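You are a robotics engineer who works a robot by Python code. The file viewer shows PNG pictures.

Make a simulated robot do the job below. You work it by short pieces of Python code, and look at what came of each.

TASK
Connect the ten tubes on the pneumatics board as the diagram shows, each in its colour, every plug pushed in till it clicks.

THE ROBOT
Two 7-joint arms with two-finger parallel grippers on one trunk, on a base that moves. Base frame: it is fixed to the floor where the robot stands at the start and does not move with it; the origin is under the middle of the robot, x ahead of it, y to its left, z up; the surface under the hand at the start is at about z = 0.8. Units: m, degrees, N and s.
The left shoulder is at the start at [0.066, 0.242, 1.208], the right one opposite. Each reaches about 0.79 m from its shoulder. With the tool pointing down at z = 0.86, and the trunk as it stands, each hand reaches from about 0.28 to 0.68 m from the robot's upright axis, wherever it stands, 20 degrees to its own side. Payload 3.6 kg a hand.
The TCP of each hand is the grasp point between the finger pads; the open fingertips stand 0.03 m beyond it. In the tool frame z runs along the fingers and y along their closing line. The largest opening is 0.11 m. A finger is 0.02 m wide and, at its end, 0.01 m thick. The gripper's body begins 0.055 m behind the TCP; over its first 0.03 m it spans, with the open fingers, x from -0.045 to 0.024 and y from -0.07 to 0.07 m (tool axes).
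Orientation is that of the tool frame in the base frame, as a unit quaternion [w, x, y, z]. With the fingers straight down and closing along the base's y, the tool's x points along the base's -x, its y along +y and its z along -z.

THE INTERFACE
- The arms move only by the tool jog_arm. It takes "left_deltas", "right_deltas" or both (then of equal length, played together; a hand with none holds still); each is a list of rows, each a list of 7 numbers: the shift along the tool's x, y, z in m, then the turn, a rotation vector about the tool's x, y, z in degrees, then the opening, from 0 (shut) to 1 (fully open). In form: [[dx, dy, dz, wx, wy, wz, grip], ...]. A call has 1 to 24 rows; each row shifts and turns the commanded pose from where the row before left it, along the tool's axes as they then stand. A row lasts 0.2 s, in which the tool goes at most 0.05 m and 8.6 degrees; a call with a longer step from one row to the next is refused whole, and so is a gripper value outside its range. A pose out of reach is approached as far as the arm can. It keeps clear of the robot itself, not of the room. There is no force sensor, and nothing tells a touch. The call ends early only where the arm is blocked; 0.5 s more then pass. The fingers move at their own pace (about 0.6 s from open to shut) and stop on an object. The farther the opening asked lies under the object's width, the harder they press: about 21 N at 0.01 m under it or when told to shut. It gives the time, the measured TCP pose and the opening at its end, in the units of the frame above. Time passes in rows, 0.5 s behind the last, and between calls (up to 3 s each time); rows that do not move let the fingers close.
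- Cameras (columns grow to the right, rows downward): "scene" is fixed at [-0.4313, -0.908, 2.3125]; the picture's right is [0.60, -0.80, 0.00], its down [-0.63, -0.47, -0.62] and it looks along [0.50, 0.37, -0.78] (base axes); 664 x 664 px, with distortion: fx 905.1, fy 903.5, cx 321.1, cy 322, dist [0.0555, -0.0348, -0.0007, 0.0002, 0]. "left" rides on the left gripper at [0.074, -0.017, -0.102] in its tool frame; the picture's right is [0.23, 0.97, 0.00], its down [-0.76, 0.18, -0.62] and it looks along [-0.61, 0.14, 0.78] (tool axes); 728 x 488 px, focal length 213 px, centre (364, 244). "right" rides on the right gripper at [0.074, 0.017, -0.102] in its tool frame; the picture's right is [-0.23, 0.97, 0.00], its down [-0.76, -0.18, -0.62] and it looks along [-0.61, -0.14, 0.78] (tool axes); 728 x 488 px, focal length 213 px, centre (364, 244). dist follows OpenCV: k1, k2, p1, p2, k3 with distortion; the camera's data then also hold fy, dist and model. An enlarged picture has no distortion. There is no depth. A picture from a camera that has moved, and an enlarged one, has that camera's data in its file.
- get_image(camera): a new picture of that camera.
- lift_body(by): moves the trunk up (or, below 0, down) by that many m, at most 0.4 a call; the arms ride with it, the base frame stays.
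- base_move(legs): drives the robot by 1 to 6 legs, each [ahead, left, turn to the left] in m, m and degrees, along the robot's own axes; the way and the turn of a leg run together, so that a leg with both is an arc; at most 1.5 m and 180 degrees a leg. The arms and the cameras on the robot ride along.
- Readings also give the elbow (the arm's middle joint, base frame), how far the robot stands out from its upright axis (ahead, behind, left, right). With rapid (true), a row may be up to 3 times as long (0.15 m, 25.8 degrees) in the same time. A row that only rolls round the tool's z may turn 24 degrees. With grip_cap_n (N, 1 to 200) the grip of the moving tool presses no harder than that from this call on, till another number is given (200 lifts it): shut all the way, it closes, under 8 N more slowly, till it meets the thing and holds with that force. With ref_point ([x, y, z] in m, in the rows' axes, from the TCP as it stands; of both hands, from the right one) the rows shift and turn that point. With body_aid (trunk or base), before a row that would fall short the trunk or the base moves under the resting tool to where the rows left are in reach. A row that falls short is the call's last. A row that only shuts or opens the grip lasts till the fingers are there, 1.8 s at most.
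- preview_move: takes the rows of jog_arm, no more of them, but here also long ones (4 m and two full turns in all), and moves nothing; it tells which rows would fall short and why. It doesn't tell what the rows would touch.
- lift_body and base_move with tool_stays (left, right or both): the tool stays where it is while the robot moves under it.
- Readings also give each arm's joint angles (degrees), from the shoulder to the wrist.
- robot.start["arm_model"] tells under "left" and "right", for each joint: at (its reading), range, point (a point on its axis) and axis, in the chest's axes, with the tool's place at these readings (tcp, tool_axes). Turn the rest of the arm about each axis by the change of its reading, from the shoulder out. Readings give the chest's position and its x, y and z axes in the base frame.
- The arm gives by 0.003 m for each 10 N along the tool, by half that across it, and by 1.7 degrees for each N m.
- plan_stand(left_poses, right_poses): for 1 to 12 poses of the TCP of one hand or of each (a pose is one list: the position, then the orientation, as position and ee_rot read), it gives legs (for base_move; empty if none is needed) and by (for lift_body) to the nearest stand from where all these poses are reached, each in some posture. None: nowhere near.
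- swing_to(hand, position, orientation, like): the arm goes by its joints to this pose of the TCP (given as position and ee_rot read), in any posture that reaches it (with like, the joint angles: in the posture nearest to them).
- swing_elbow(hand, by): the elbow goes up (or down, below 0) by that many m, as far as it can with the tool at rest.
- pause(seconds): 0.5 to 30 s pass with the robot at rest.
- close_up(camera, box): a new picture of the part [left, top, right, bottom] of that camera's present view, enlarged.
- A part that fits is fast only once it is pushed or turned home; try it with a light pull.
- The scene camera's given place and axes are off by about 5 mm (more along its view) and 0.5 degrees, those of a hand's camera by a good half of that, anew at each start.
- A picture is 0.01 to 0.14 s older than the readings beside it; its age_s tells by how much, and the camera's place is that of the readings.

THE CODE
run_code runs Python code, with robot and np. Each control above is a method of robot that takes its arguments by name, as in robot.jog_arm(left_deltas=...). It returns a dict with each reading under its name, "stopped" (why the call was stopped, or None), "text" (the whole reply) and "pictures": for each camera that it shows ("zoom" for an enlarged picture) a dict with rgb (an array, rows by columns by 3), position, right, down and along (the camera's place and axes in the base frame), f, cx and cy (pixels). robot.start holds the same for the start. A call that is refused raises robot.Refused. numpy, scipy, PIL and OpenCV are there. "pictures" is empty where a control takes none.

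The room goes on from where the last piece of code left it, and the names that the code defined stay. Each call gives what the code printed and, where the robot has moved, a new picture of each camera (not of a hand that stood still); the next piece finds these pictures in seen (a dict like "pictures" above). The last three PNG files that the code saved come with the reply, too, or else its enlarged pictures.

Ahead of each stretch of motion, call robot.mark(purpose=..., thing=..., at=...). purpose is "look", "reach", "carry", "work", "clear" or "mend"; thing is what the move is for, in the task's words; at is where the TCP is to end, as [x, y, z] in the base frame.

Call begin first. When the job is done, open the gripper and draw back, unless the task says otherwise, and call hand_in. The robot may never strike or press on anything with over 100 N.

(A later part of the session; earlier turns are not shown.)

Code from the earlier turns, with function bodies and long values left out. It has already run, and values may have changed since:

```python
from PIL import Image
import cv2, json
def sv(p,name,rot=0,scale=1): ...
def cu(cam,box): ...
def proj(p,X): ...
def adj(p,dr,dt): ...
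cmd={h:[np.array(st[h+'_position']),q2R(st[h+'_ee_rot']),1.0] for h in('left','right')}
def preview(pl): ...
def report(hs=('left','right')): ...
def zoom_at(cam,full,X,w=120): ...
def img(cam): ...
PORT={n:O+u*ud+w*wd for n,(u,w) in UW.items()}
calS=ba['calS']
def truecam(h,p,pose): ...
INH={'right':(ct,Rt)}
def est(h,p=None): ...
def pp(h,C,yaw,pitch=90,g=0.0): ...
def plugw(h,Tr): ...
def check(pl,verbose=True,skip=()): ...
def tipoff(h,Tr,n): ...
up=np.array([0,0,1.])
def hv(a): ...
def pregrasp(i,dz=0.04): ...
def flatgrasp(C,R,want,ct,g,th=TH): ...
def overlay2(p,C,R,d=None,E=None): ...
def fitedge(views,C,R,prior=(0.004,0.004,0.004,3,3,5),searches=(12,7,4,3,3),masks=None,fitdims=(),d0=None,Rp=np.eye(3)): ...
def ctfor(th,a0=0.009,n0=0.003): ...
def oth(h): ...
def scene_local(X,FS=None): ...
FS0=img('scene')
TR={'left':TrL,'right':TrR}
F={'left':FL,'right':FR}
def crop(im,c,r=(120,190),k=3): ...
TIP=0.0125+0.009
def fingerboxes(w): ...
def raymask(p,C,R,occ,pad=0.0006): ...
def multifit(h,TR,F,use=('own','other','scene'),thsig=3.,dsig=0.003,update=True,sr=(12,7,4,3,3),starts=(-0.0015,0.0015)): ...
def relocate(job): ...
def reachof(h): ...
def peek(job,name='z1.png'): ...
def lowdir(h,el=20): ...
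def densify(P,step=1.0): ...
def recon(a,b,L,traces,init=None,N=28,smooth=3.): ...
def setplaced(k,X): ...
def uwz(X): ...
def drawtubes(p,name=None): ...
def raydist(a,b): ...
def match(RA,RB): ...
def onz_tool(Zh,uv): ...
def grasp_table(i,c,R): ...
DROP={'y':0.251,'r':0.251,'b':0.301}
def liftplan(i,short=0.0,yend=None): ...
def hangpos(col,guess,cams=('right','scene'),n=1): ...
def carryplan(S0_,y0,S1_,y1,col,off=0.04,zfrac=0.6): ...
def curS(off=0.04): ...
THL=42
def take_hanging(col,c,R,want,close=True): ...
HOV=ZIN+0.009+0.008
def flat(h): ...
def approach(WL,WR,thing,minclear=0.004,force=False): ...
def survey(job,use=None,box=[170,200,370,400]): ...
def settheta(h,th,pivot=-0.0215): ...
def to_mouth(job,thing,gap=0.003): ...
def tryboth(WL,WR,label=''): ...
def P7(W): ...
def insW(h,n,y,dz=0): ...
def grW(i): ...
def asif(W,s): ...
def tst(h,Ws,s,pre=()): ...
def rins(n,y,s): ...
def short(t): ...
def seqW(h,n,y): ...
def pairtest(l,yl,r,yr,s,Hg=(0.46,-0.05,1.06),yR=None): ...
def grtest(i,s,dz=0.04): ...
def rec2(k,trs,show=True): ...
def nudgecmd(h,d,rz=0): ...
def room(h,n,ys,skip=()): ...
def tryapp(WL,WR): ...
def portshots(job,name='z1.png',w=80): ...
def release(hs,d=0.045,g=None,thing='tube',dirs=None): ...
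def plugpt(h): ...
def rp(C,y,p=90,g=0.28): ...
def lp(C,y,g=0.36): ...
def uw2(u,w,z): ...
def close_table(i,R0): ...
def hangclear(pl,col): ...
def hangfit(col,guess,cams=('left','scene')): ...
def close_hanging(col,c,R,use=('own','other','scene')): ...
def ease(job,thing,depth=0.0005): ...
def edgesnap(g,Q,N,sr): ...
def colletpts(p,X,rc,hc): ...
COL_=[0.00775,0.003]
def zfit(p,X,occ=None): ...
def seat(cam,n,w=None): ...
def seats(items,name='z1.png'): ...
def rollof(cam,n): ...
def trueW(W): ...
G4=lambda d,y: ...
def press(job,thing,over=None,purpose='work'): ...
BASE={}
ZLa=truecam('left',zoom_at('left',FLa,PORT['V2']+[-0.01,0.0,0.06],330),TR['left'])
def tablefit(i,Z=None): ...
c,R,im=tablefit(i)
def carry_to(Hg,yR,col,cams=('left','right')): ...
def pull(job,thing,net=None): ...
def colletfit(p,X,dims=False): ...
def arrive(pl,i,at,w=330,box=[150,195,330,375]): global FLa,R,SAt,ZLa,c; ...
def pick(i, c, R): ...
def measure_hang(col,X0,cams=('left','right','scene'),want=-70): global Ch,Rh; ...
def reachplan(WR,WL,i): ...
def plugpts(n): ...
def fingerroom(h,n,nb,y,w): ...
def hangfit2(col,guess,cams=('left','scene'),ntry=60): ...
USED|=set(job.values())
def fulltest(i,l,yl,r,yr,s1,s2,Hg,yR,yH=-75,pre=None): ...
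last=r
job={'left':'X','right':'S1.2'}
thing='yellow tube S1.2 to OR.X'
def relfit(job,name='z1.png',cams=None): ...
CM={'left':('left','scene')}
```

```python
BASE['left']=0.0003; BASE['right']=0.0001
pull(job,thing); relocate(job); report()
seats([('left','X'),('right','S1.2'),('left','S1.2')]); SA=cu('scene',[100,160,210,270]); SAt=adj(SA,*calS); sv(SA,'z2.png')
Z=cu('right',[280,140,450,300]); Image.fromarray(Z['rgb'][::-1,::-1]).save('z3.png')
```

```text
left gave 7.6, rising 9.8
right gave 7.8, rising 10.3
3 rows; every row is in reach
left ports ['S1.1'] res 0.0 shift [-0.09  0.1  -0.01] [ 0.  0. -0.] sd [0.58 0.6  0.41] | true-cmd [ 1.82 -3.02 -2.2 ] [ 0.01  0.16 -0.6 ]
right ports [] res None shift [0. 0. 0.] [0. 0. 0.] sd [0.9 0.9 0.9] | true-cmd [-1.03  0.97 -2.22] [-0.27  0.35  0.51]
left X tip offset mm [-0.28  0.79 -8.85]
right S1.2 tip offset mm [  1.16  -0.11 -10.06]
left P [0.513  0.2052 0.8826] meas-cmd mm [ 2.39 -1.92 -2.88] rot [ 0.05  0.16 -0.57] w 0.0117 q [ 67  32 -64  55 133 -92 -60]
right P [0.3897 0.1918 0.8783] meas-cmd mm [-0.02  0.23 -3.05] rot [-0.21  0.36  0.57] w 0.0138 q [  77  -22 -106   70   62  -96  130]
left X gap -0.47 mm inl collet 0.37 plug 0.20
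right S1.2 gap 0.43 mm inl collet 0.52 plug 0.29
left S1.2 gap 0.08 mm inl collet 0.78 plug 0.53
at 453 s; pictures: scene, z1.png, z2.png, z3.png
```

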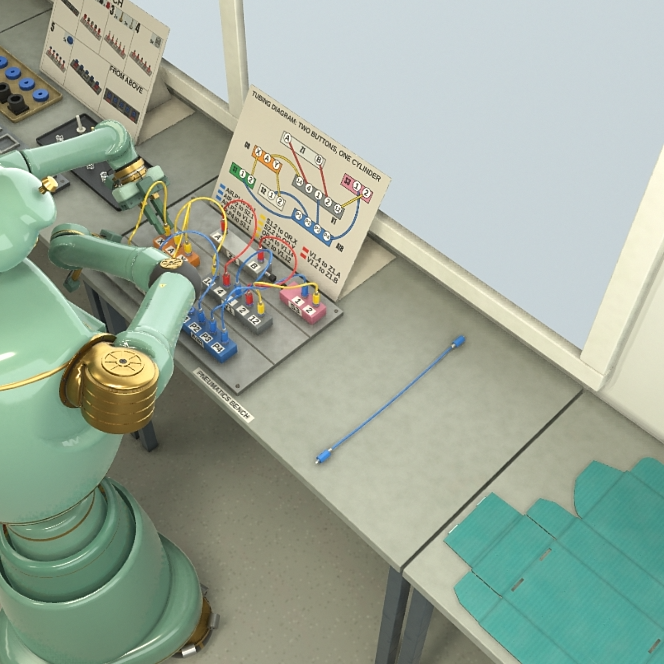

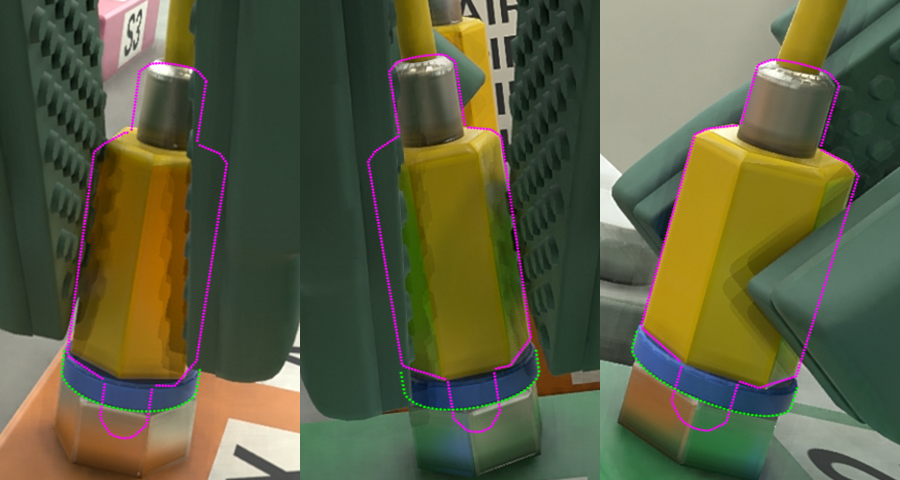

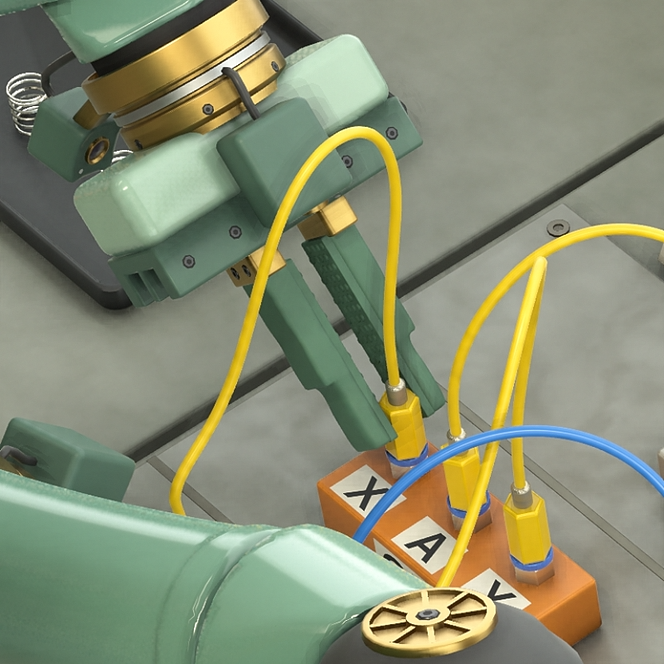

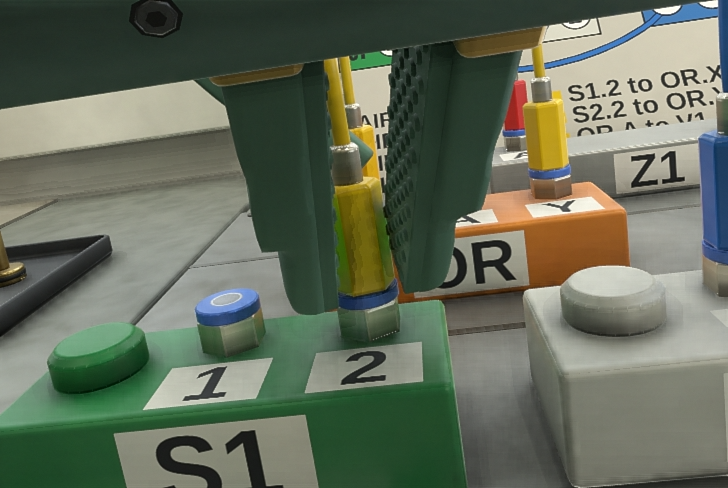

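```python
USED|=set(job.values())
release(['left','right'],g={'right':0.205,'left':0.205},thing=thing); relocate({})
seats([('left','X'),('right','S1.2'),('left','S1.2'),('right','S2.1'),('right','S2.2')]); SA=cu('scene',[70,160,250,340]); SAt=adj(SA,*calS); sv(SA,'z2.png')
```

```text
4 rows; every row is in reach
left ports ['S1.1'] res 0.1 shift [ 1.32 -0.4  -0.69] [-0.   -0.03  0.02] sd [0.56 0.76 0.46] | true-cmd [ 1.2  -2.28 -0.3 ] [-0.03  0.22 -0.61]
right ports ['S1.1'] res 0.1 shift [ 0.11 -0.66  0.01] [-0.01 -0.   -0.01] sd [0.84 0.23 0.36] | true-cmd [-1.88 -0.21  0.56] [-0.07  0.02  0.46]
left X gap -0.50 mm inl collet 0.70 plug 0.38
right S1.2 gap 0.36 mm inl collet 0.87 plug 0.72
left S1.2 gap -0.02 mm inl collet 0.88 plug 0.25
right S2.1 gap 0.26 mm inl collet 0.77 plug 0.71
right S2.2 gap 0.50 mm inl collet 0.69 plug 0.41
at 454 s; pictures: scene, right, left, z1.png, z2.png
```

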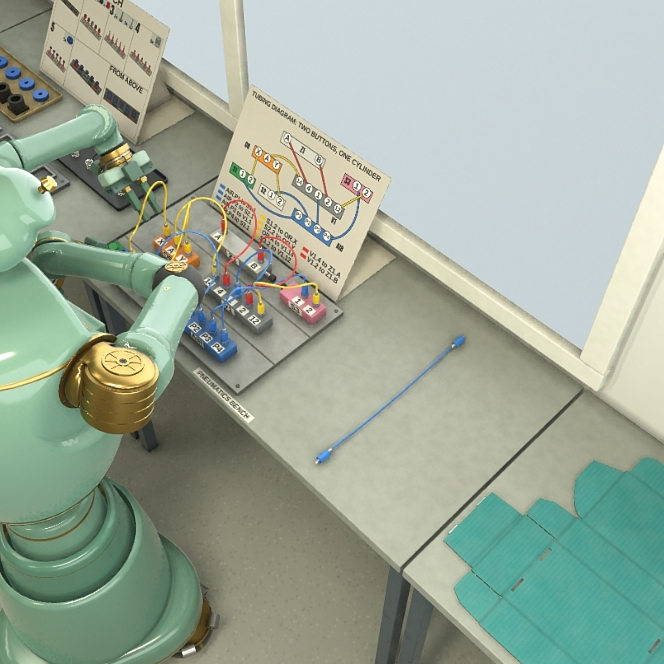

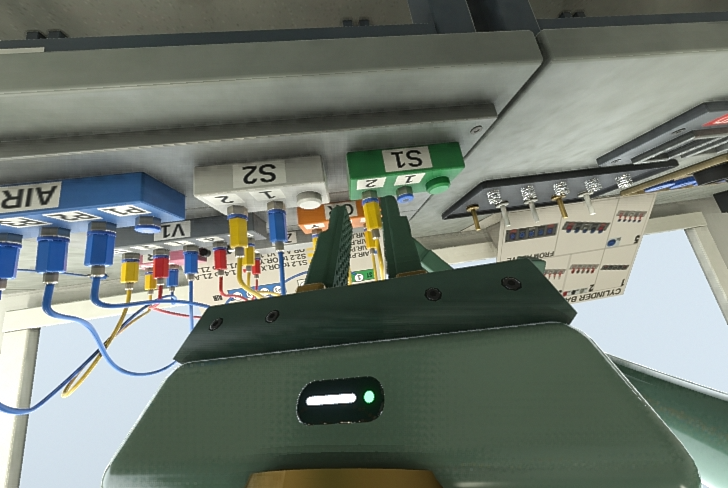

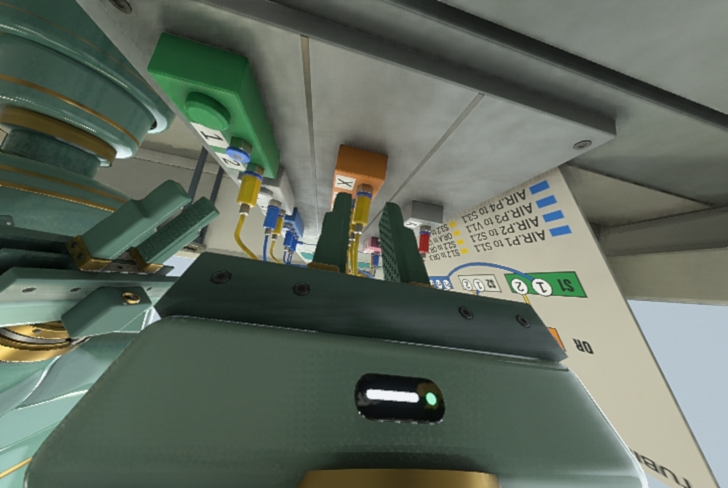

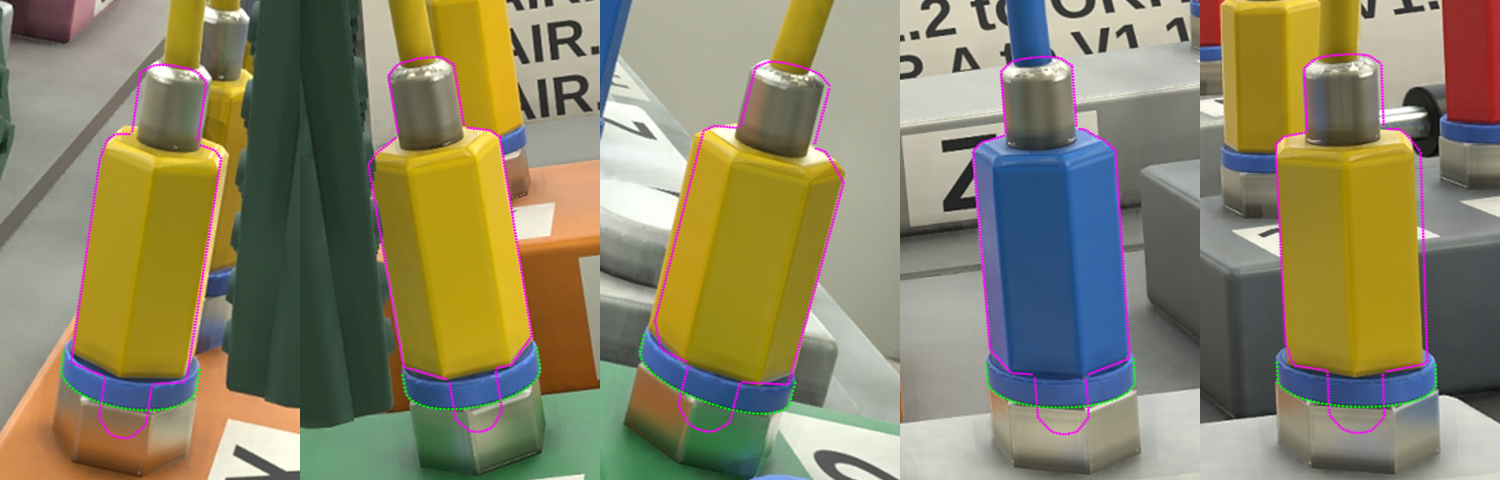

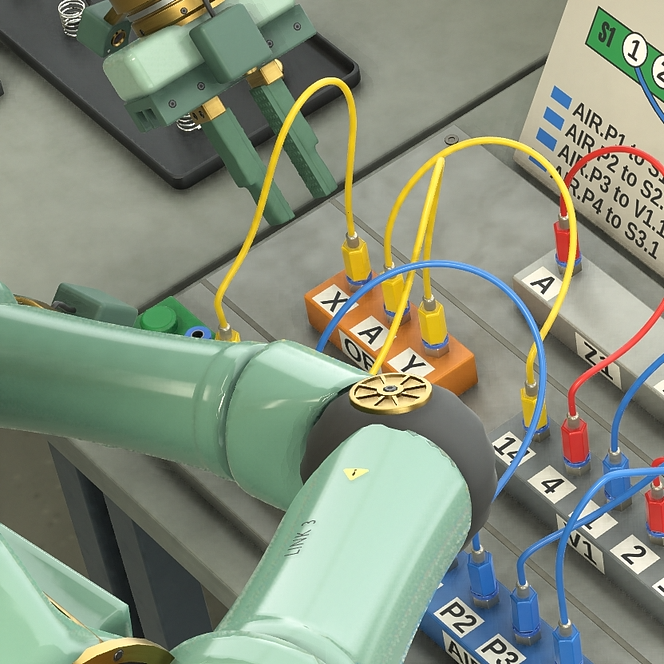

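```python
X0=np.array([PORT['X']+0.034*up,PORT['X']+[0.005,0,0.08],PORT['X']+[0.005,0,0.125],PORT['X']+[-0.02,0.003,0.15],PORT['X']+[-0.05,0.005,0.12],PORT['S1.2']+[0.025,0,0.075],PORT['S1.2']+[0,0,0.055],PORT['S1.2']+0.034*up])
X0=densify(X0,0.002); X0=X0[np.linspace(0,len(X0)-1,29).astype(int)]
tS=[(352,235),(348,190),(353,140),(351,100),(335,79),(310,90),(287,122),(273,165),(260,215),(240,260),(220,295),(222,325)]
X=recon('X','S1.2',0.304,[(SAt,tS,True)],X0); setplaced('Y1',X); print(uwz(X)[::2].round().astype(int).tolist()); drawtubes(SAt,'z1.png')
print(plugpt('right'),plugpt('left'))
i=4; col='b'; Hg=np.array([0.405,0.125,1.07])
WL=[lp([0.510,0.245,0.96],-92),lp([0.46,0.235,1.055],-80),lp(Hg-0.06*hv(-68)+0.008*up,-68)]
for WR in([rp([0.350,0.10,0.89],8,88),rp([0.326,-0.06,0.895],10,80),rp([0.31,-0.22,0.90],3,48),pregrasp(i,0.04)],
          [rp([0.350,0.10,0.89],10,84),rp([0.326,-0.06,0.895],10,66),rp([0.31,-0.22,0.895],2,36),pregrasp(i,0.04)]):
    pl,ok=reachplan(WR,WL,i); print(ok)
```

```text
cost 6.8
[[-202, 100, 34], [-204, 103, 55], [-207, 110, 76], [-210, 118, 96], [-212, 122, 117], [-211, 116, 138], [-206, 99, 150], [-201, 79, 151], [-193, 60, 142], [-186, 45, 128], [-182, 33, 111], [-183, 20, 93], [-188, 9, 75], [-193, 1, 56], [-194, 0, 34]]
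[0.3694 0.192  0.8787] [0.5148 0.233  0.8813]
 hand-hand [135, 165, 201, 242, 281, 313, 342, 366, 386, 403, 423, 445, 464, 485, 509, 534, 551, 557]
  left tubes 36 37 39 39 39 39 40 41 47 55 64 70 74 78 82 88 93 95
  left wrist dist 0.332..0.564
  right tubes 38 29 31 46 28 26 25 35 47 54 73 101 116 131 150 176 194 201
  right wrist dist 0.280..0.528
20 rows; every row is in reach
True
 hand-hand [135, 166, 203, 243, 270, 298, 327, 351, 371, 395, 421, 451, 485, 522, 548, 557]
  left tubes 36 38 39 39 39 39 41 47 56 66 72 76 81 87 93 95
  left wrist dist 0.332..0.563
  right tubes 38 28 31 46 27 27 22 18 29 48 81 99 126 162 190 201
  right wrist dist 0.321..0.528
18 rows; every row is in reach
True
at 454 s; pictures: scene, z1.png
```

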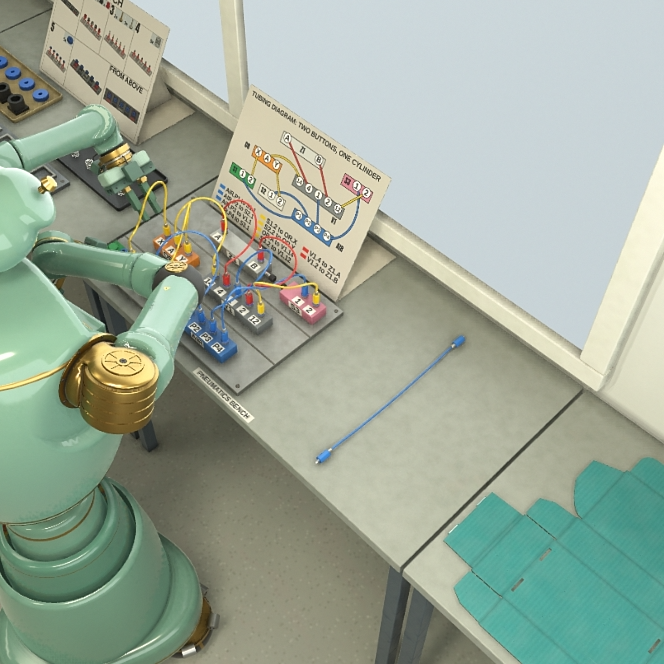

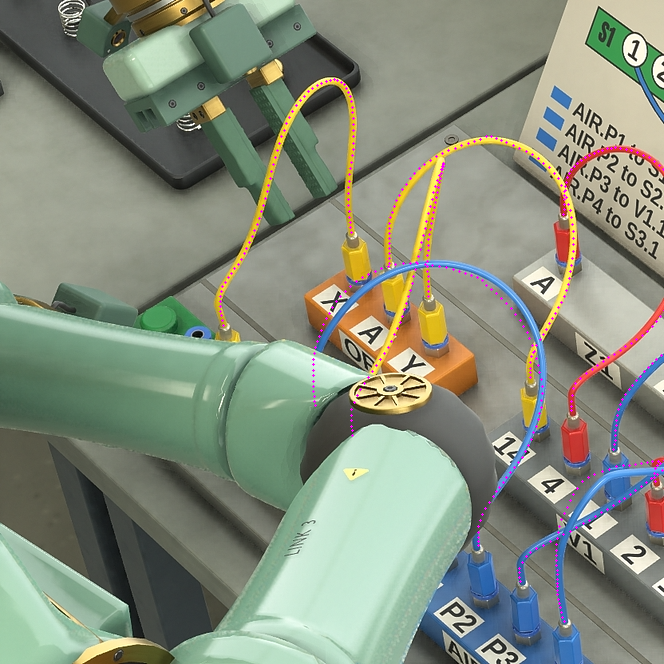

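```python
WR=[rp([0.348,0.10,0.89],9,86),rp([0.322,-0.06,0.895],10,73),rp([0.305,-0.22,0.895],2,42),pregrasp(i,0.04)]
pl,ok=reachplan(WR,WL,i); print(ok)
if ok: arrive(pl,i,np.array([0.47,0.15,0.93]),w=400,box=[95,165,275,345])
```

```text
hand-hand [135, 166, 203, 244, 278, 307, 336, 361, 380, 399, 423, 445, 470, 498, 529, 550, 557]
  left tubes 36 38 39 39 39 39 40 43 51 61 68 73 77 82 88 93 95
  left wrist dist 0.332..0.564
  right tubes 39 30 33 49 31 30 30 34 41 51 78 102 118 141 170 192 201
  right wrist dist 0.296..0.528
19 rows; every row is in reach
True
17 rows; every row is in reach
t 458.8 rows 17
right P [ 0.3013 -0.4132  0.8642] meas-cmd mm [ 2.09 -0.56 -3.49] rot [-0.    0.1   0.62] w 0.0307 q [  82   53 -110   68  160 -131   68]
left P [0.377  0.1945 1.095 ] meas-cmd mm [ 1.14 -1.63 -2.19] rot [-0.16 -0.03 -0.62] w 0.0401 q [ 78  68 -61 124 121 -73   4]
left ports ['P1'] res 0.0 shift [ 0.06  0.05 -0.05] [ 0.01 -0.    0.  ] sd [0.51 0.74 0.7 ] | true-cmd [ 1.41 -1.79 -1.31] [-0.18 -0.07 -0.63]
plug [ 0.281  -0.4068  0.8064] was [ 0.2809 -0.4075  0.8062] yaw -9.6 inl 0.80 sd z 0.29
at 459 s; pictures: scene, right, left, z1.png, z2.png, z3.png
```

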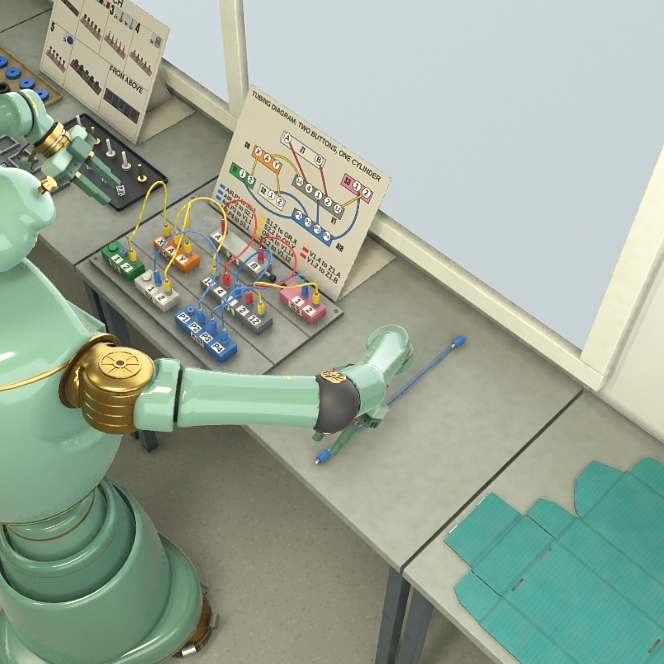

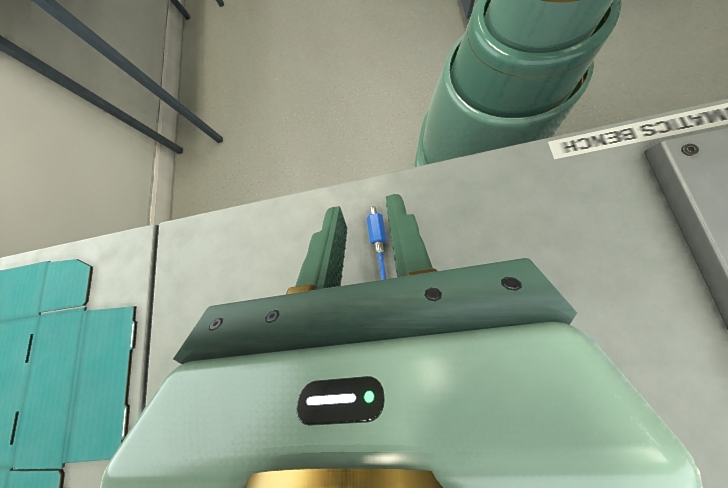

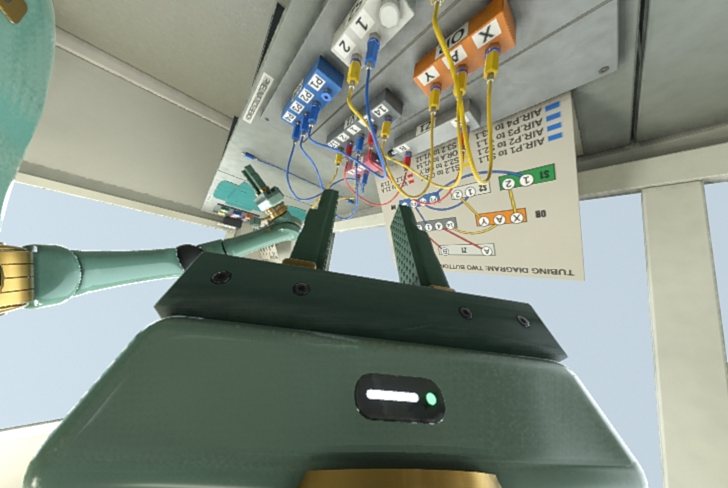

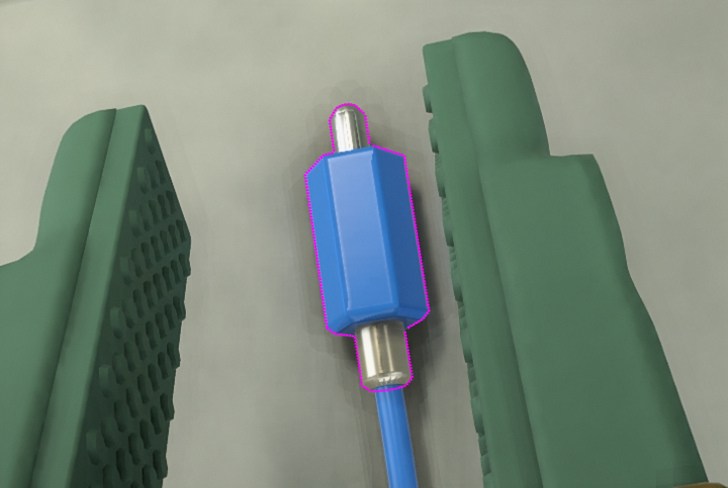

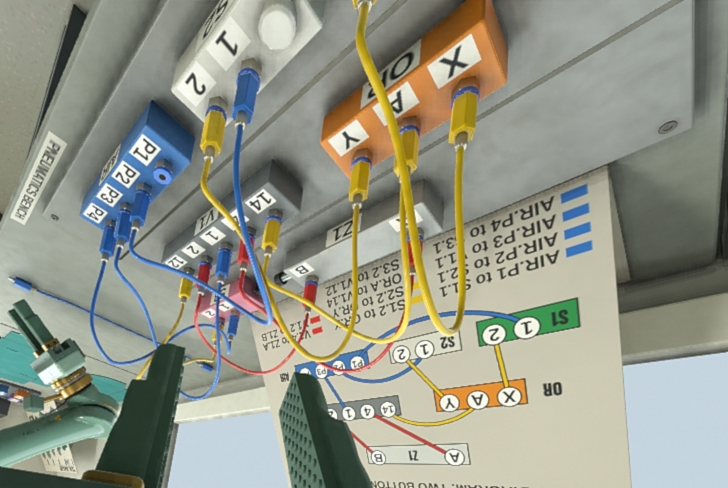

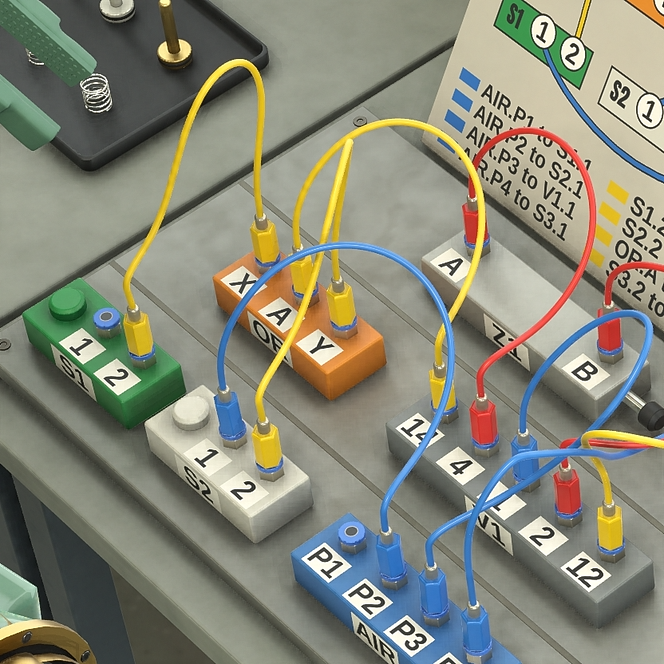

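```python
rec2('Y1',[(SAt,[(260,215),(257,170),(262,120),(259,82),(243,62),(219,72),(196,105),(181,148),(168,198),(148,243),(129,278),(131,308)]),(ZLa,[(461,145),(461,200),(462,270),(459,320),(448,336),(433,320),(418,260),(405,185),(391,120),(372,70),(360,35),(364,5)])])
pick(i,c,R); report()
for h in cmd: F[h]=img(h); TR[h]=est(h,F[h])
room('left','S1.1',range(-120,-40,10)); room('right','P1',range(-20,30,10))
S0_,y0=curS()
for yR in(50,60,70):
    pl=carryplan(S0_,y0,Hg+DROP['b']*up,yR,'b'); o=check(pl,verbose=False); print(hangclear(pl,'b'),min(x[0] for x in o)); preview(pl)
```

```text
cost 24.4
Y1 matched length 0.283
[[-202, 100, 34], [-202, 102, 55], [-202, 105, 76], [-201, 111, 97], [-201, 114, 118], [-201, 113, 139], [-199, 101, 156], [-199, 80, 154], [-199, 66, 138], [-199, 55, 120], [-198, 45, 101], [-198, 34, 83], [-197, 18, 68], [-194, 2, 55], [-194, 0, 34]]
aim -2.4 mm
4 rows; every row is in reach
open: c [-3.57 -1.26 29.15] theta 40.0 side 0.1 roll 0.0 inl 0.79 fingertip below axis 5.5 mm by picture, 4.9 by readings
width 0.0134 lowered 0
 hand-hand [561, 553, 547, 544, 543, 543, 545, 548, 553, 560, 568, 577, 587, 591, 593, 595, 598, 600, 601, 602, 603, 603]
  right tubes 198 203 202 203 203 207 214 221 226 232 243 256 244 235 232 236 240 244 246 248 250 251
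  right wrist dist 0.454..0.557
22 rows; every row is in reach
t 465.1 rows 22
right P [ 0.6387 -0.4672  1.1379] meas-cmd mm [ 4.44  2.94 -0.64] rot [0.01 0.26 0.68] w 0.0134 q [101  48 -79  55  94 -76  38]
left P [0.3774 0.1945 1.0948] meas-cmd mm [ 1.54 -1.63 -2.39] rot [-0.16 -0.03 -0.62] w 0.0401 q [ 78  68 -61 124 121 -73   4]
right P [ 0.6387 -0.4672  1.1379] meas-cmd mm [ 4.44  2.94 -0.64] rot [0.01 0.26 0.68] w 0.0134 q [101  48 -79  55  94 -76  38]
left S1.1 -120 Y1 18
left S1.1 -110 Y1 19
left S1.1 -100 Y1 20
left S1.1 -90 Y1 19
left S1.1 -80 Y1 18
left S1.1 -70 Y1 15
left S1.1 -60 Y1 13
left S1.1 -50 Y1 11
right P1 -20 B2 16
right P1 -10 B2 16
right P1 0 B2 12
right P1 10 B2 8
right P1 20 B2 5
n 24 hanging plug clearance [244, 242, 233, 219, 200, 175, 145, 120, 108, 112, 112, 94, 69, 53, 55, 76, 87, 78, 65, 66, 75, 81, 84, 85]
0.053143222575090035 0.18480270320321052
24 rows; every row is in reach
n 24 hanging plug clearance [244, 242, 233, 219, 200, 175, 145, 120, 108, 112, 112, 94, 69, 53, 55, 76, 87, 78, 65, 66, 75, 81, 84, 85]
0.053143222575090035 0.19087655759237104
24 rows; every row is in reach
n 24 hanging plug clearance [244, 242, 233, 219, 200, 175, 145, 120, 108, 112, 112, 94, 69, 53, 55, 76, 87, 78, 65, 66, 75, 81, 84, 85]
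0.053143222575090035 0.19672961150423085
24 rows; every row is in reach
at 467 s; pictures: scene, right, z1.png
```

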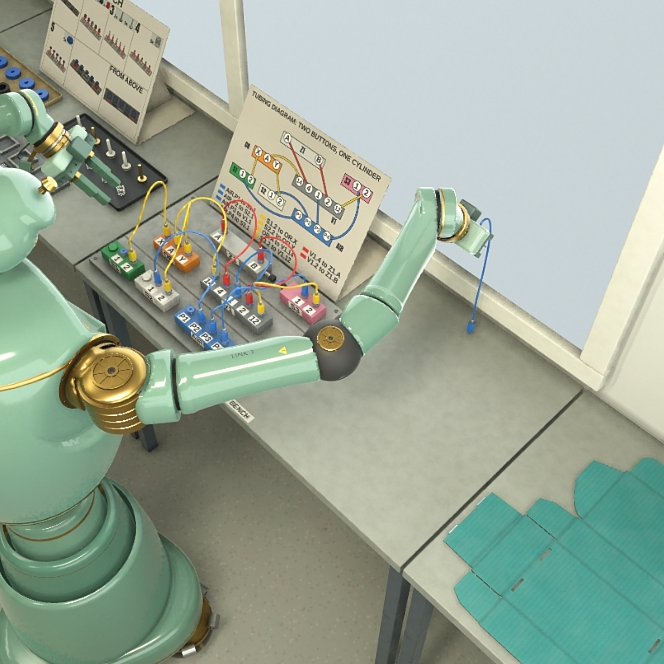

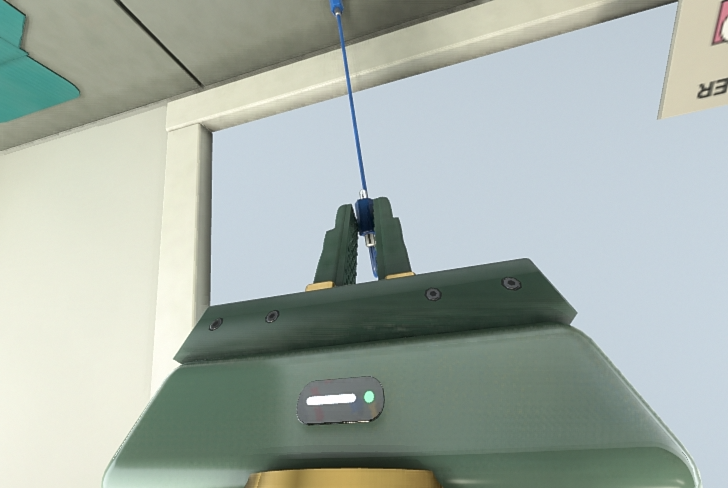

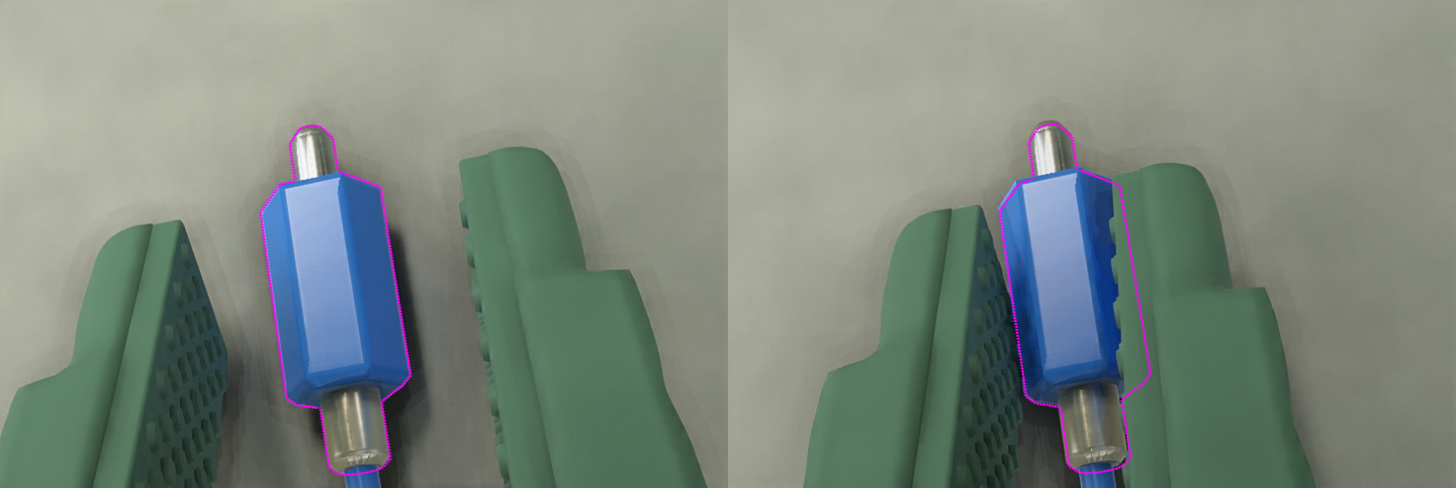

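```python
carry_to(Hg,72,'b'); report()
X=hangpos('b',Hg,('left','scene'),n=3)
```

```text
n 24 hanging plug clearance [244, 242, 233, 219, 200, 175, 145, 120, 108, 112, 112, 94, 69, 53, 55, 76, 87, 78, 65, 66, 75, 81, 84, 85]
 hand-hand [604, 603, 600, 594, 587, 577, 559, 542, 524, 507, 489, 463, 437, 409, 380, 351, 322, 295, 265, 240, 221, 208, 200, 197]
  right tubes 252 253 253 253 256 262 273 291 313 334 354 360 365 366 365 366 371 378 373 369 368 368 368 368
  right wrist dist 0.491..0.557
24 rows; every row is in reach
t 472.0 rows 24
right P [0.3873 0.0667 1.3903] meas-cmd mm [ 1.29  2.47 -0.74] rot [ 0.01 -0.01  0.42] w 0.0134 q [ 125   11  -64   75  141 -102   36]
left P [0.3771 0.1949 1.0949] meas-cmd mm [ 1.24 -1.23 -2.29] rot [-0.16 -0.03 -0.62] w 0.0401 q [ 78  68 -61 124 121 -73   5]
right P [0.3873 0.0667 1.3903] meas-cmd mm [ 1.29  2.47 -0.74] rot [ 0.01 -0.01  0.42] w 0.0134 q [ 125   11  -64   75  141 -102   36]
[0.4053 0.1227 1.0731] 0.2
[0.4069 0.1241 1.0722] 0.7
[0.4069 0.1241 1.0722] 0.7
at 473 s; pictures: scene, right, 2281_zoom.png, 2282_zoom.png, 2283_zoom.png
```

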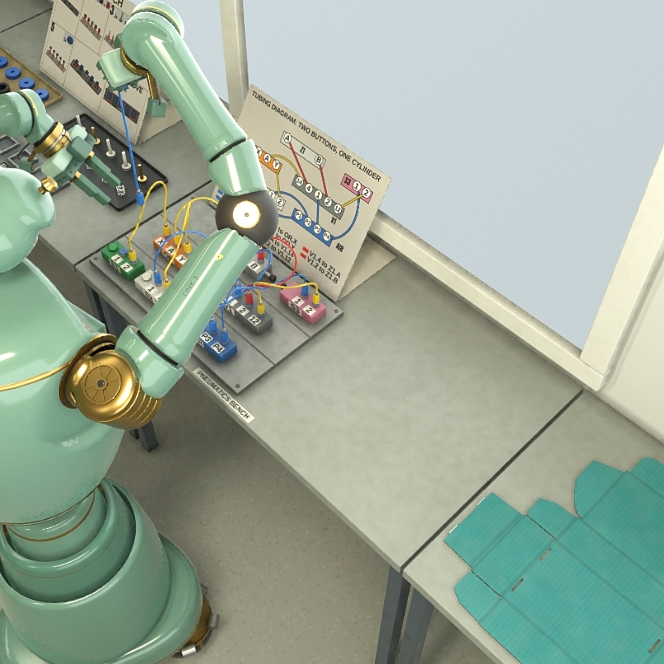

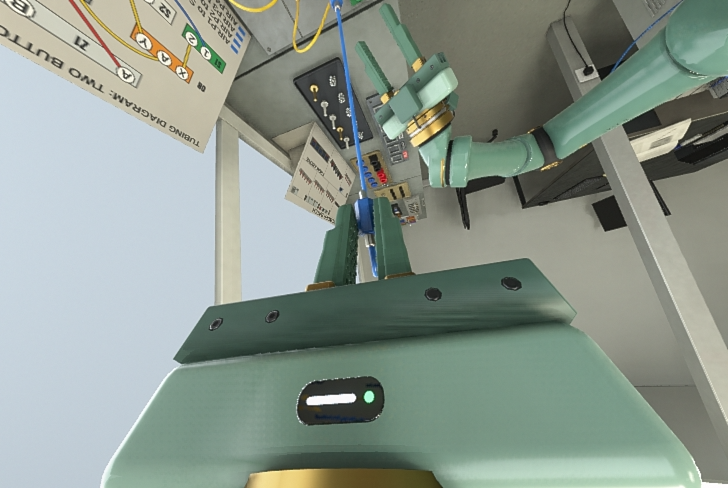

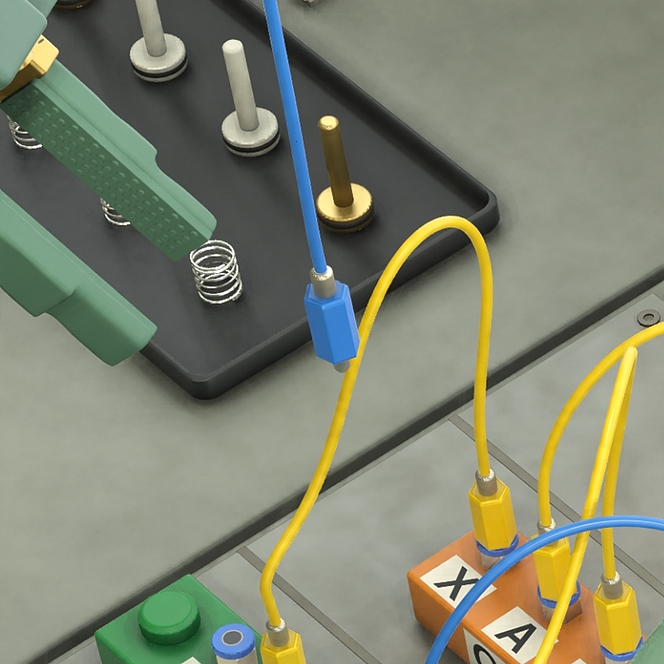

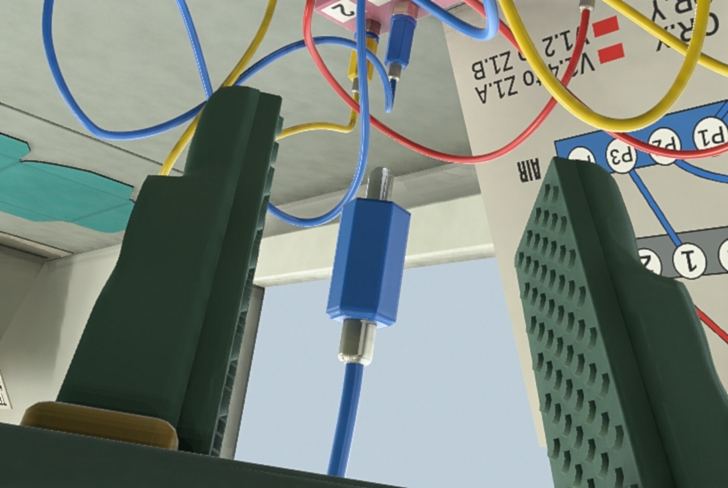

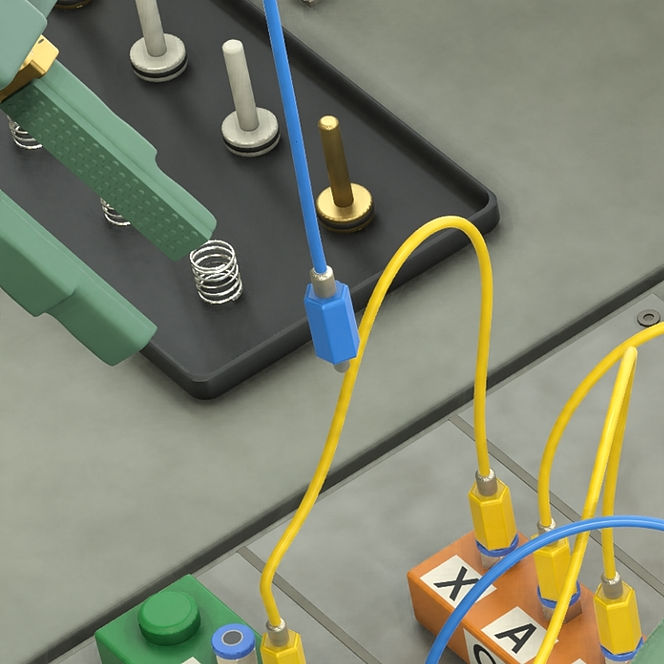

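```python
for h in cmd: F[h]=img(h); TR[h]=est(h,F[h])
C2,R2_=hangfit2('b',X[-1]+0.0015*up,cams=('left','scene'))
print(flatgrasp(C2,R2_,-80,ctfor(THL),0.33,THL)[1], C2-plugw('right',TR['right'])[0])
```

```text
hang [0.4071 0.125  1.0739] axis [-0.0045 -0.0269 -0.9996] inl 0.80 corner heading 38
hang [0.4071 0.125  1.0739] axis [-0.0045 -0.0268 -0.9996] inl 0.79 corner heading 38
hang [0.4071 0.125  1.0739] axis [-0.0044 -0.0268 -0.9996] inl 0.79 corner heading 38
hang [0.4071 0.125  1.0739] axis [-0.0044 -0.0269 -0.9996] inl 0.79 corner heading 38
hang [0.4071 0.125  1.0739] axis [-0.0045 -0.0267 -0.9996] inl 0.79 corner heading 38
-82.15585945249622 [ 0.014   0.0371 -0.2963]
at 473 s; pictures: z1.png
```

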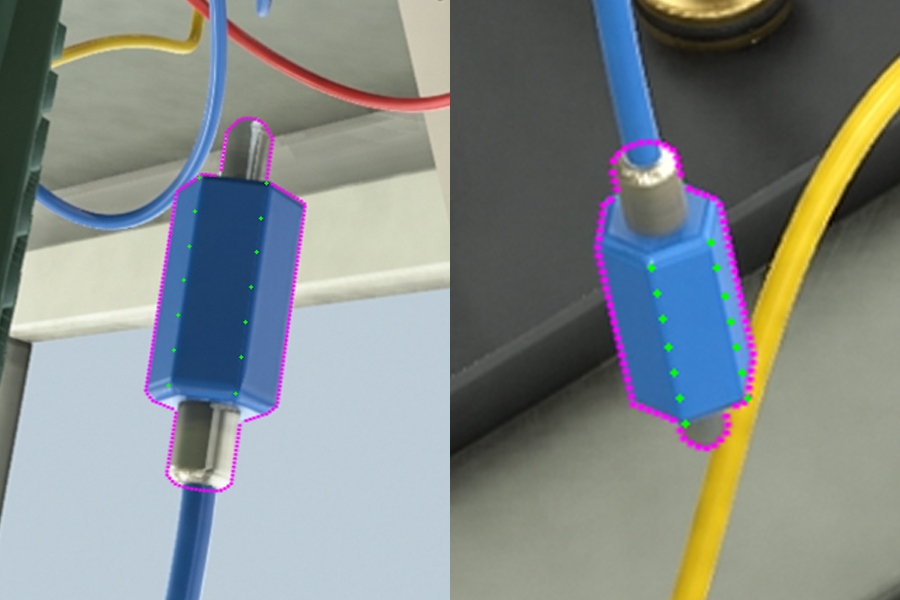

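```python
Ch,Rh=C2,R2_
G,hd=take_hanging('b',Ch,Rh,-80); im=close_hanging('b',Ch,Rh,use=('own','scene')); flat('left'); Image.fromarray(im).save('z1.png'); print(INH)
for y in(-60,-70,-80): print('L',y,[round(fingerroom('left','S1.1','S1.2',y,w)*1e3,1) for w in(0.012,0.0225)])
for y in(0,5,10,15): print('R',y,[round(fingerroom('right','P1','P2',y,w)*1e3,1) for w in(0.0137,0.0196)])
job={'left':'S1.1','right':'P1'}; thing='blue tube P1 to S1.1'
yL,yR=-76,8
WL=[pp('left',[0.409,0.165,1.06],-80),pp('left',[0.413,0.222,1.005],-77),pp('left',PORT['S1.1']+0.07*up,yL),pp('left',PORT['S1.1']+HOV*up,yL)]
WR=[pp('right',[0.382,0.055,1.26],44),pp('right',[0.374,0.015,1.09],16),pp('right',PORT['P1']+0.095*up,yR),pp('right',PORT['P1']+HOV*up,yR)]
pl=tryapp(WL,WR)
```

```text
heading -82
tubes 0.088 hands 0.163
6 rows; every row is in reach
in tool [ 2.1  0.4 25.5] off [0.4 0.4 0.2] ray miss 1.1
width 0.0121
left c [-0.07 -0.02 28.21] theta 42.7 side 0.4 roll 28.6 was c [ 2.15  0.   25.49] theta 41.8 side 0.0 roll 30.0 inl 0.62 n 155 tip moved [-1.96  0.13  2.49]
{'right': (array([-0.0038,  0.0001,  0.0293]), array([[ 0.    , -0.766 ,  0.6428],
       [ 1.    ,  0.    ,  0.    ],
       [ 0.    ,  0.6428,  0.766 ]])), 'left': (array([-0.0001, -0.    ,  0.0282]), array([[-0.3673, -0.6362,  0.6784],
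       [ 0.866 , -0.5   ,  0.    ],
       [ 0.3392,  0.5875,  0.7347]]))}
L -60 [np.float64(10.4), np.float64(9.7)]
L -70 [np.float64(13.1), np.float64(13.1)]
L -80 [np.float64(15.5), np.float64(15.5)]
R 0 [np.float64(10.2), np.float64(7.2)]
R 5 [np.float64(9.4), np.float64(6.5)]
R 10 [np.float64(8.5), np.float64(5.5)]
R 15 [np.float64(7.3), np.float64(4.4)]
 hand-hand [162, 161, 164, 170, 166, 167, 177, 193, 203, 203, 203, 204, 205, 204, 204, 202, 202]
  left tubes 101 97 91 85 79 73 67 64 60 55 47 40 33 24 22 22 22
  left wrist dist 0.383..0.429
  right tubes 363 349 327 304 278 252 227 201 168 137 112 92 56 23 14B2 11B2 9B2
  right wrist dist 0.314..0.504
 span/dz/devL/devR 45/291/-27/0 56/276/-25/6 73/255/-24/15 91/232/-23/23 111/207/-23/31 132/181/-22/38 156/156/-22/46 180/132/-22/53 200/108/-23/59 213/85/-23/63 220/66/-23/67 226/50/-23/70 229/37/-23/72 230/22/-23/72 230/10/-23/72 230/3/-23/72 230/0/-23/72
19 rows; every row is in reach
at 476 s; pictures: scene, left, z1.png
```

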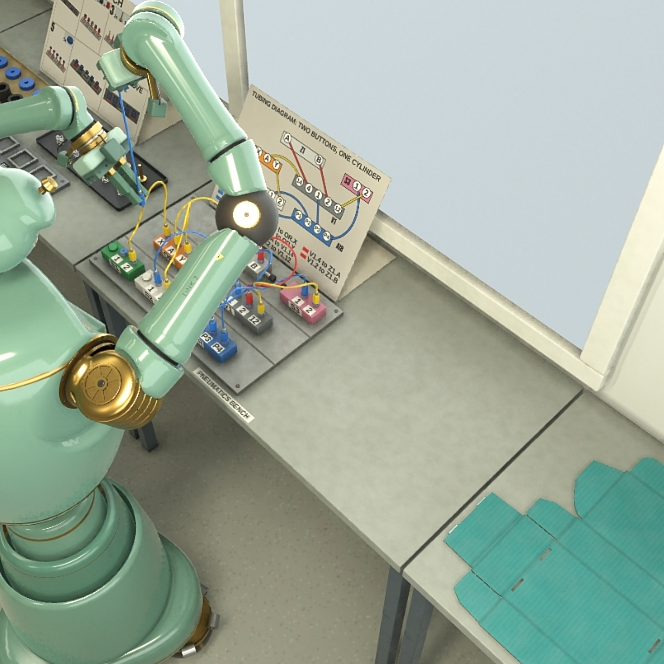

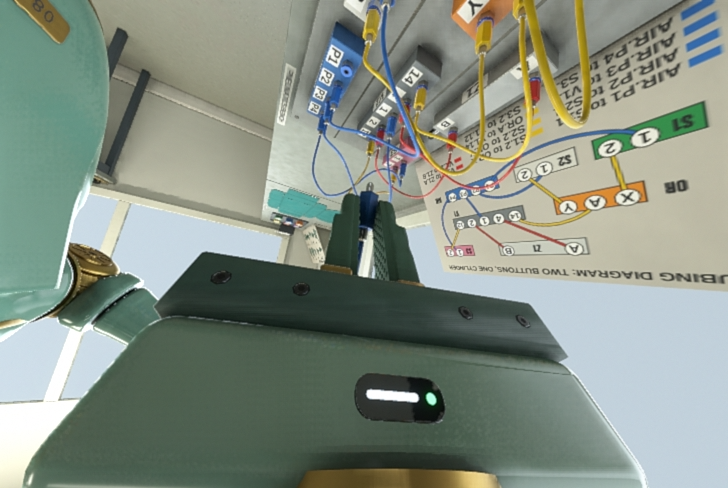

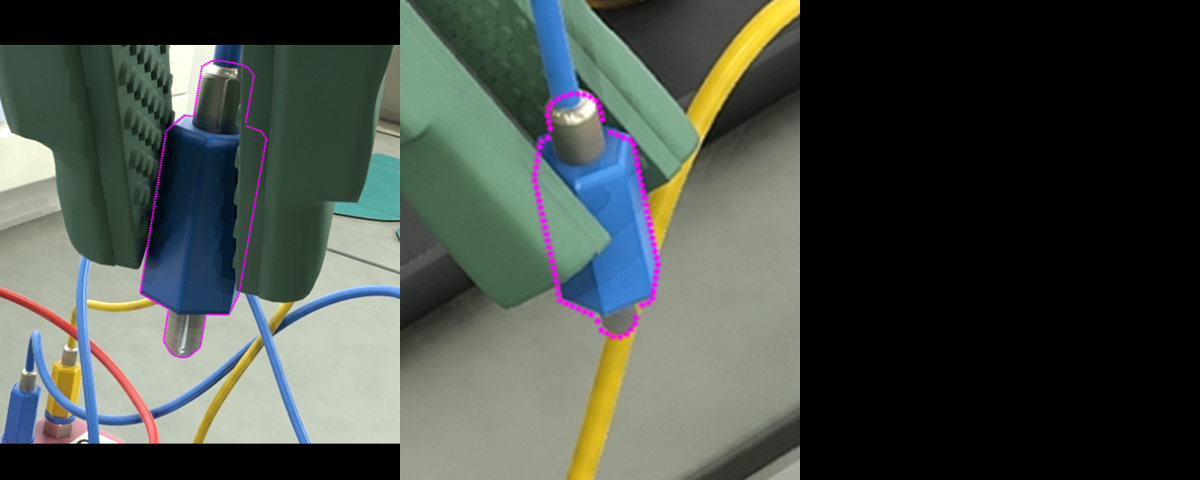

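```python
if approach(WL,WR,thing): survey(job,box=[70,170,270,370],use={'right':('own','other'),'left':('own','other')})
```

```text
hand-hand [162, 161, 164, 170, 166, 167, 177, 193, 203, 203, 203, 204, 205, 204, 204, 202, 202]
  left tubes 101 97 91 85 79 73 67 64 60 55 47 40 33 24 22 22 22
  left wrist dist 0.383..0.429
  right tubes 363 349 327 304 278 252 227 201 168 137 112 92 56 23 14B2 11B2 9B2
  right wrist dist 0.314..0.504
 span/dz/devL/devR 45/291/-27/0 56/276/-25/6 73/255/-24/15 91/232/-23/23 111/207/-23/31 132/181/-22/38 156/156/-22/46 180/132/-22/53 200/108/-23/59 213/85/-23/63 220/66/-23/67 226/50/-23/70 229/37/-23/72 230/22/-23/72 230/10/-23/72 230/3/-23/72 230/0/-23/72
19 rows; every row is in reach
17 rows; every row is in reach
left ports [] res None shift [0. 0. 0.] [0. 0. 0.] sd [0.9 0.9 0.9] | true-cmd [ 1.25 -1.88 -0.26] [-0.02  0.31 -0.53]
right ports [] res None shift [0. 0. 0.] [0. 0. 0.] sd [0.9 0.9 0.9] | true-cmd [-0.53  1.92  0.97] [0.03 0.09 0.55]
left c [ 0.25 -0.03 27.49] theta 41.2 side 0.4 roll 28.9 was c [-0.07 -0.   28.21] theta 42.7 side 0.0 roll 30.0 inl 0.70 n 323 tip moved [-0.1   0.11 -0.34]
right c [-2.94  0.06 29.01] theta 40.5 side -0.0 roll 1.6 was c [-3.79  0.1  29.34] theta 40.0 side 0.0 roll 0.0 inl 0.71 n 209 tip moved [ 0.99 -0.06 -0.45]
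left S1.1 tip offset mm [ 0.12 -0.76  7.24] axis [ 0.0072 -0.0247 -0.9997]
right P1 tip offset mm [-1.65 -0.06  8.65] axis [-0.0099 -0.0013 -0.9999]
at 479 s; pictures: scene, right, left, z1.png, z2.png
```

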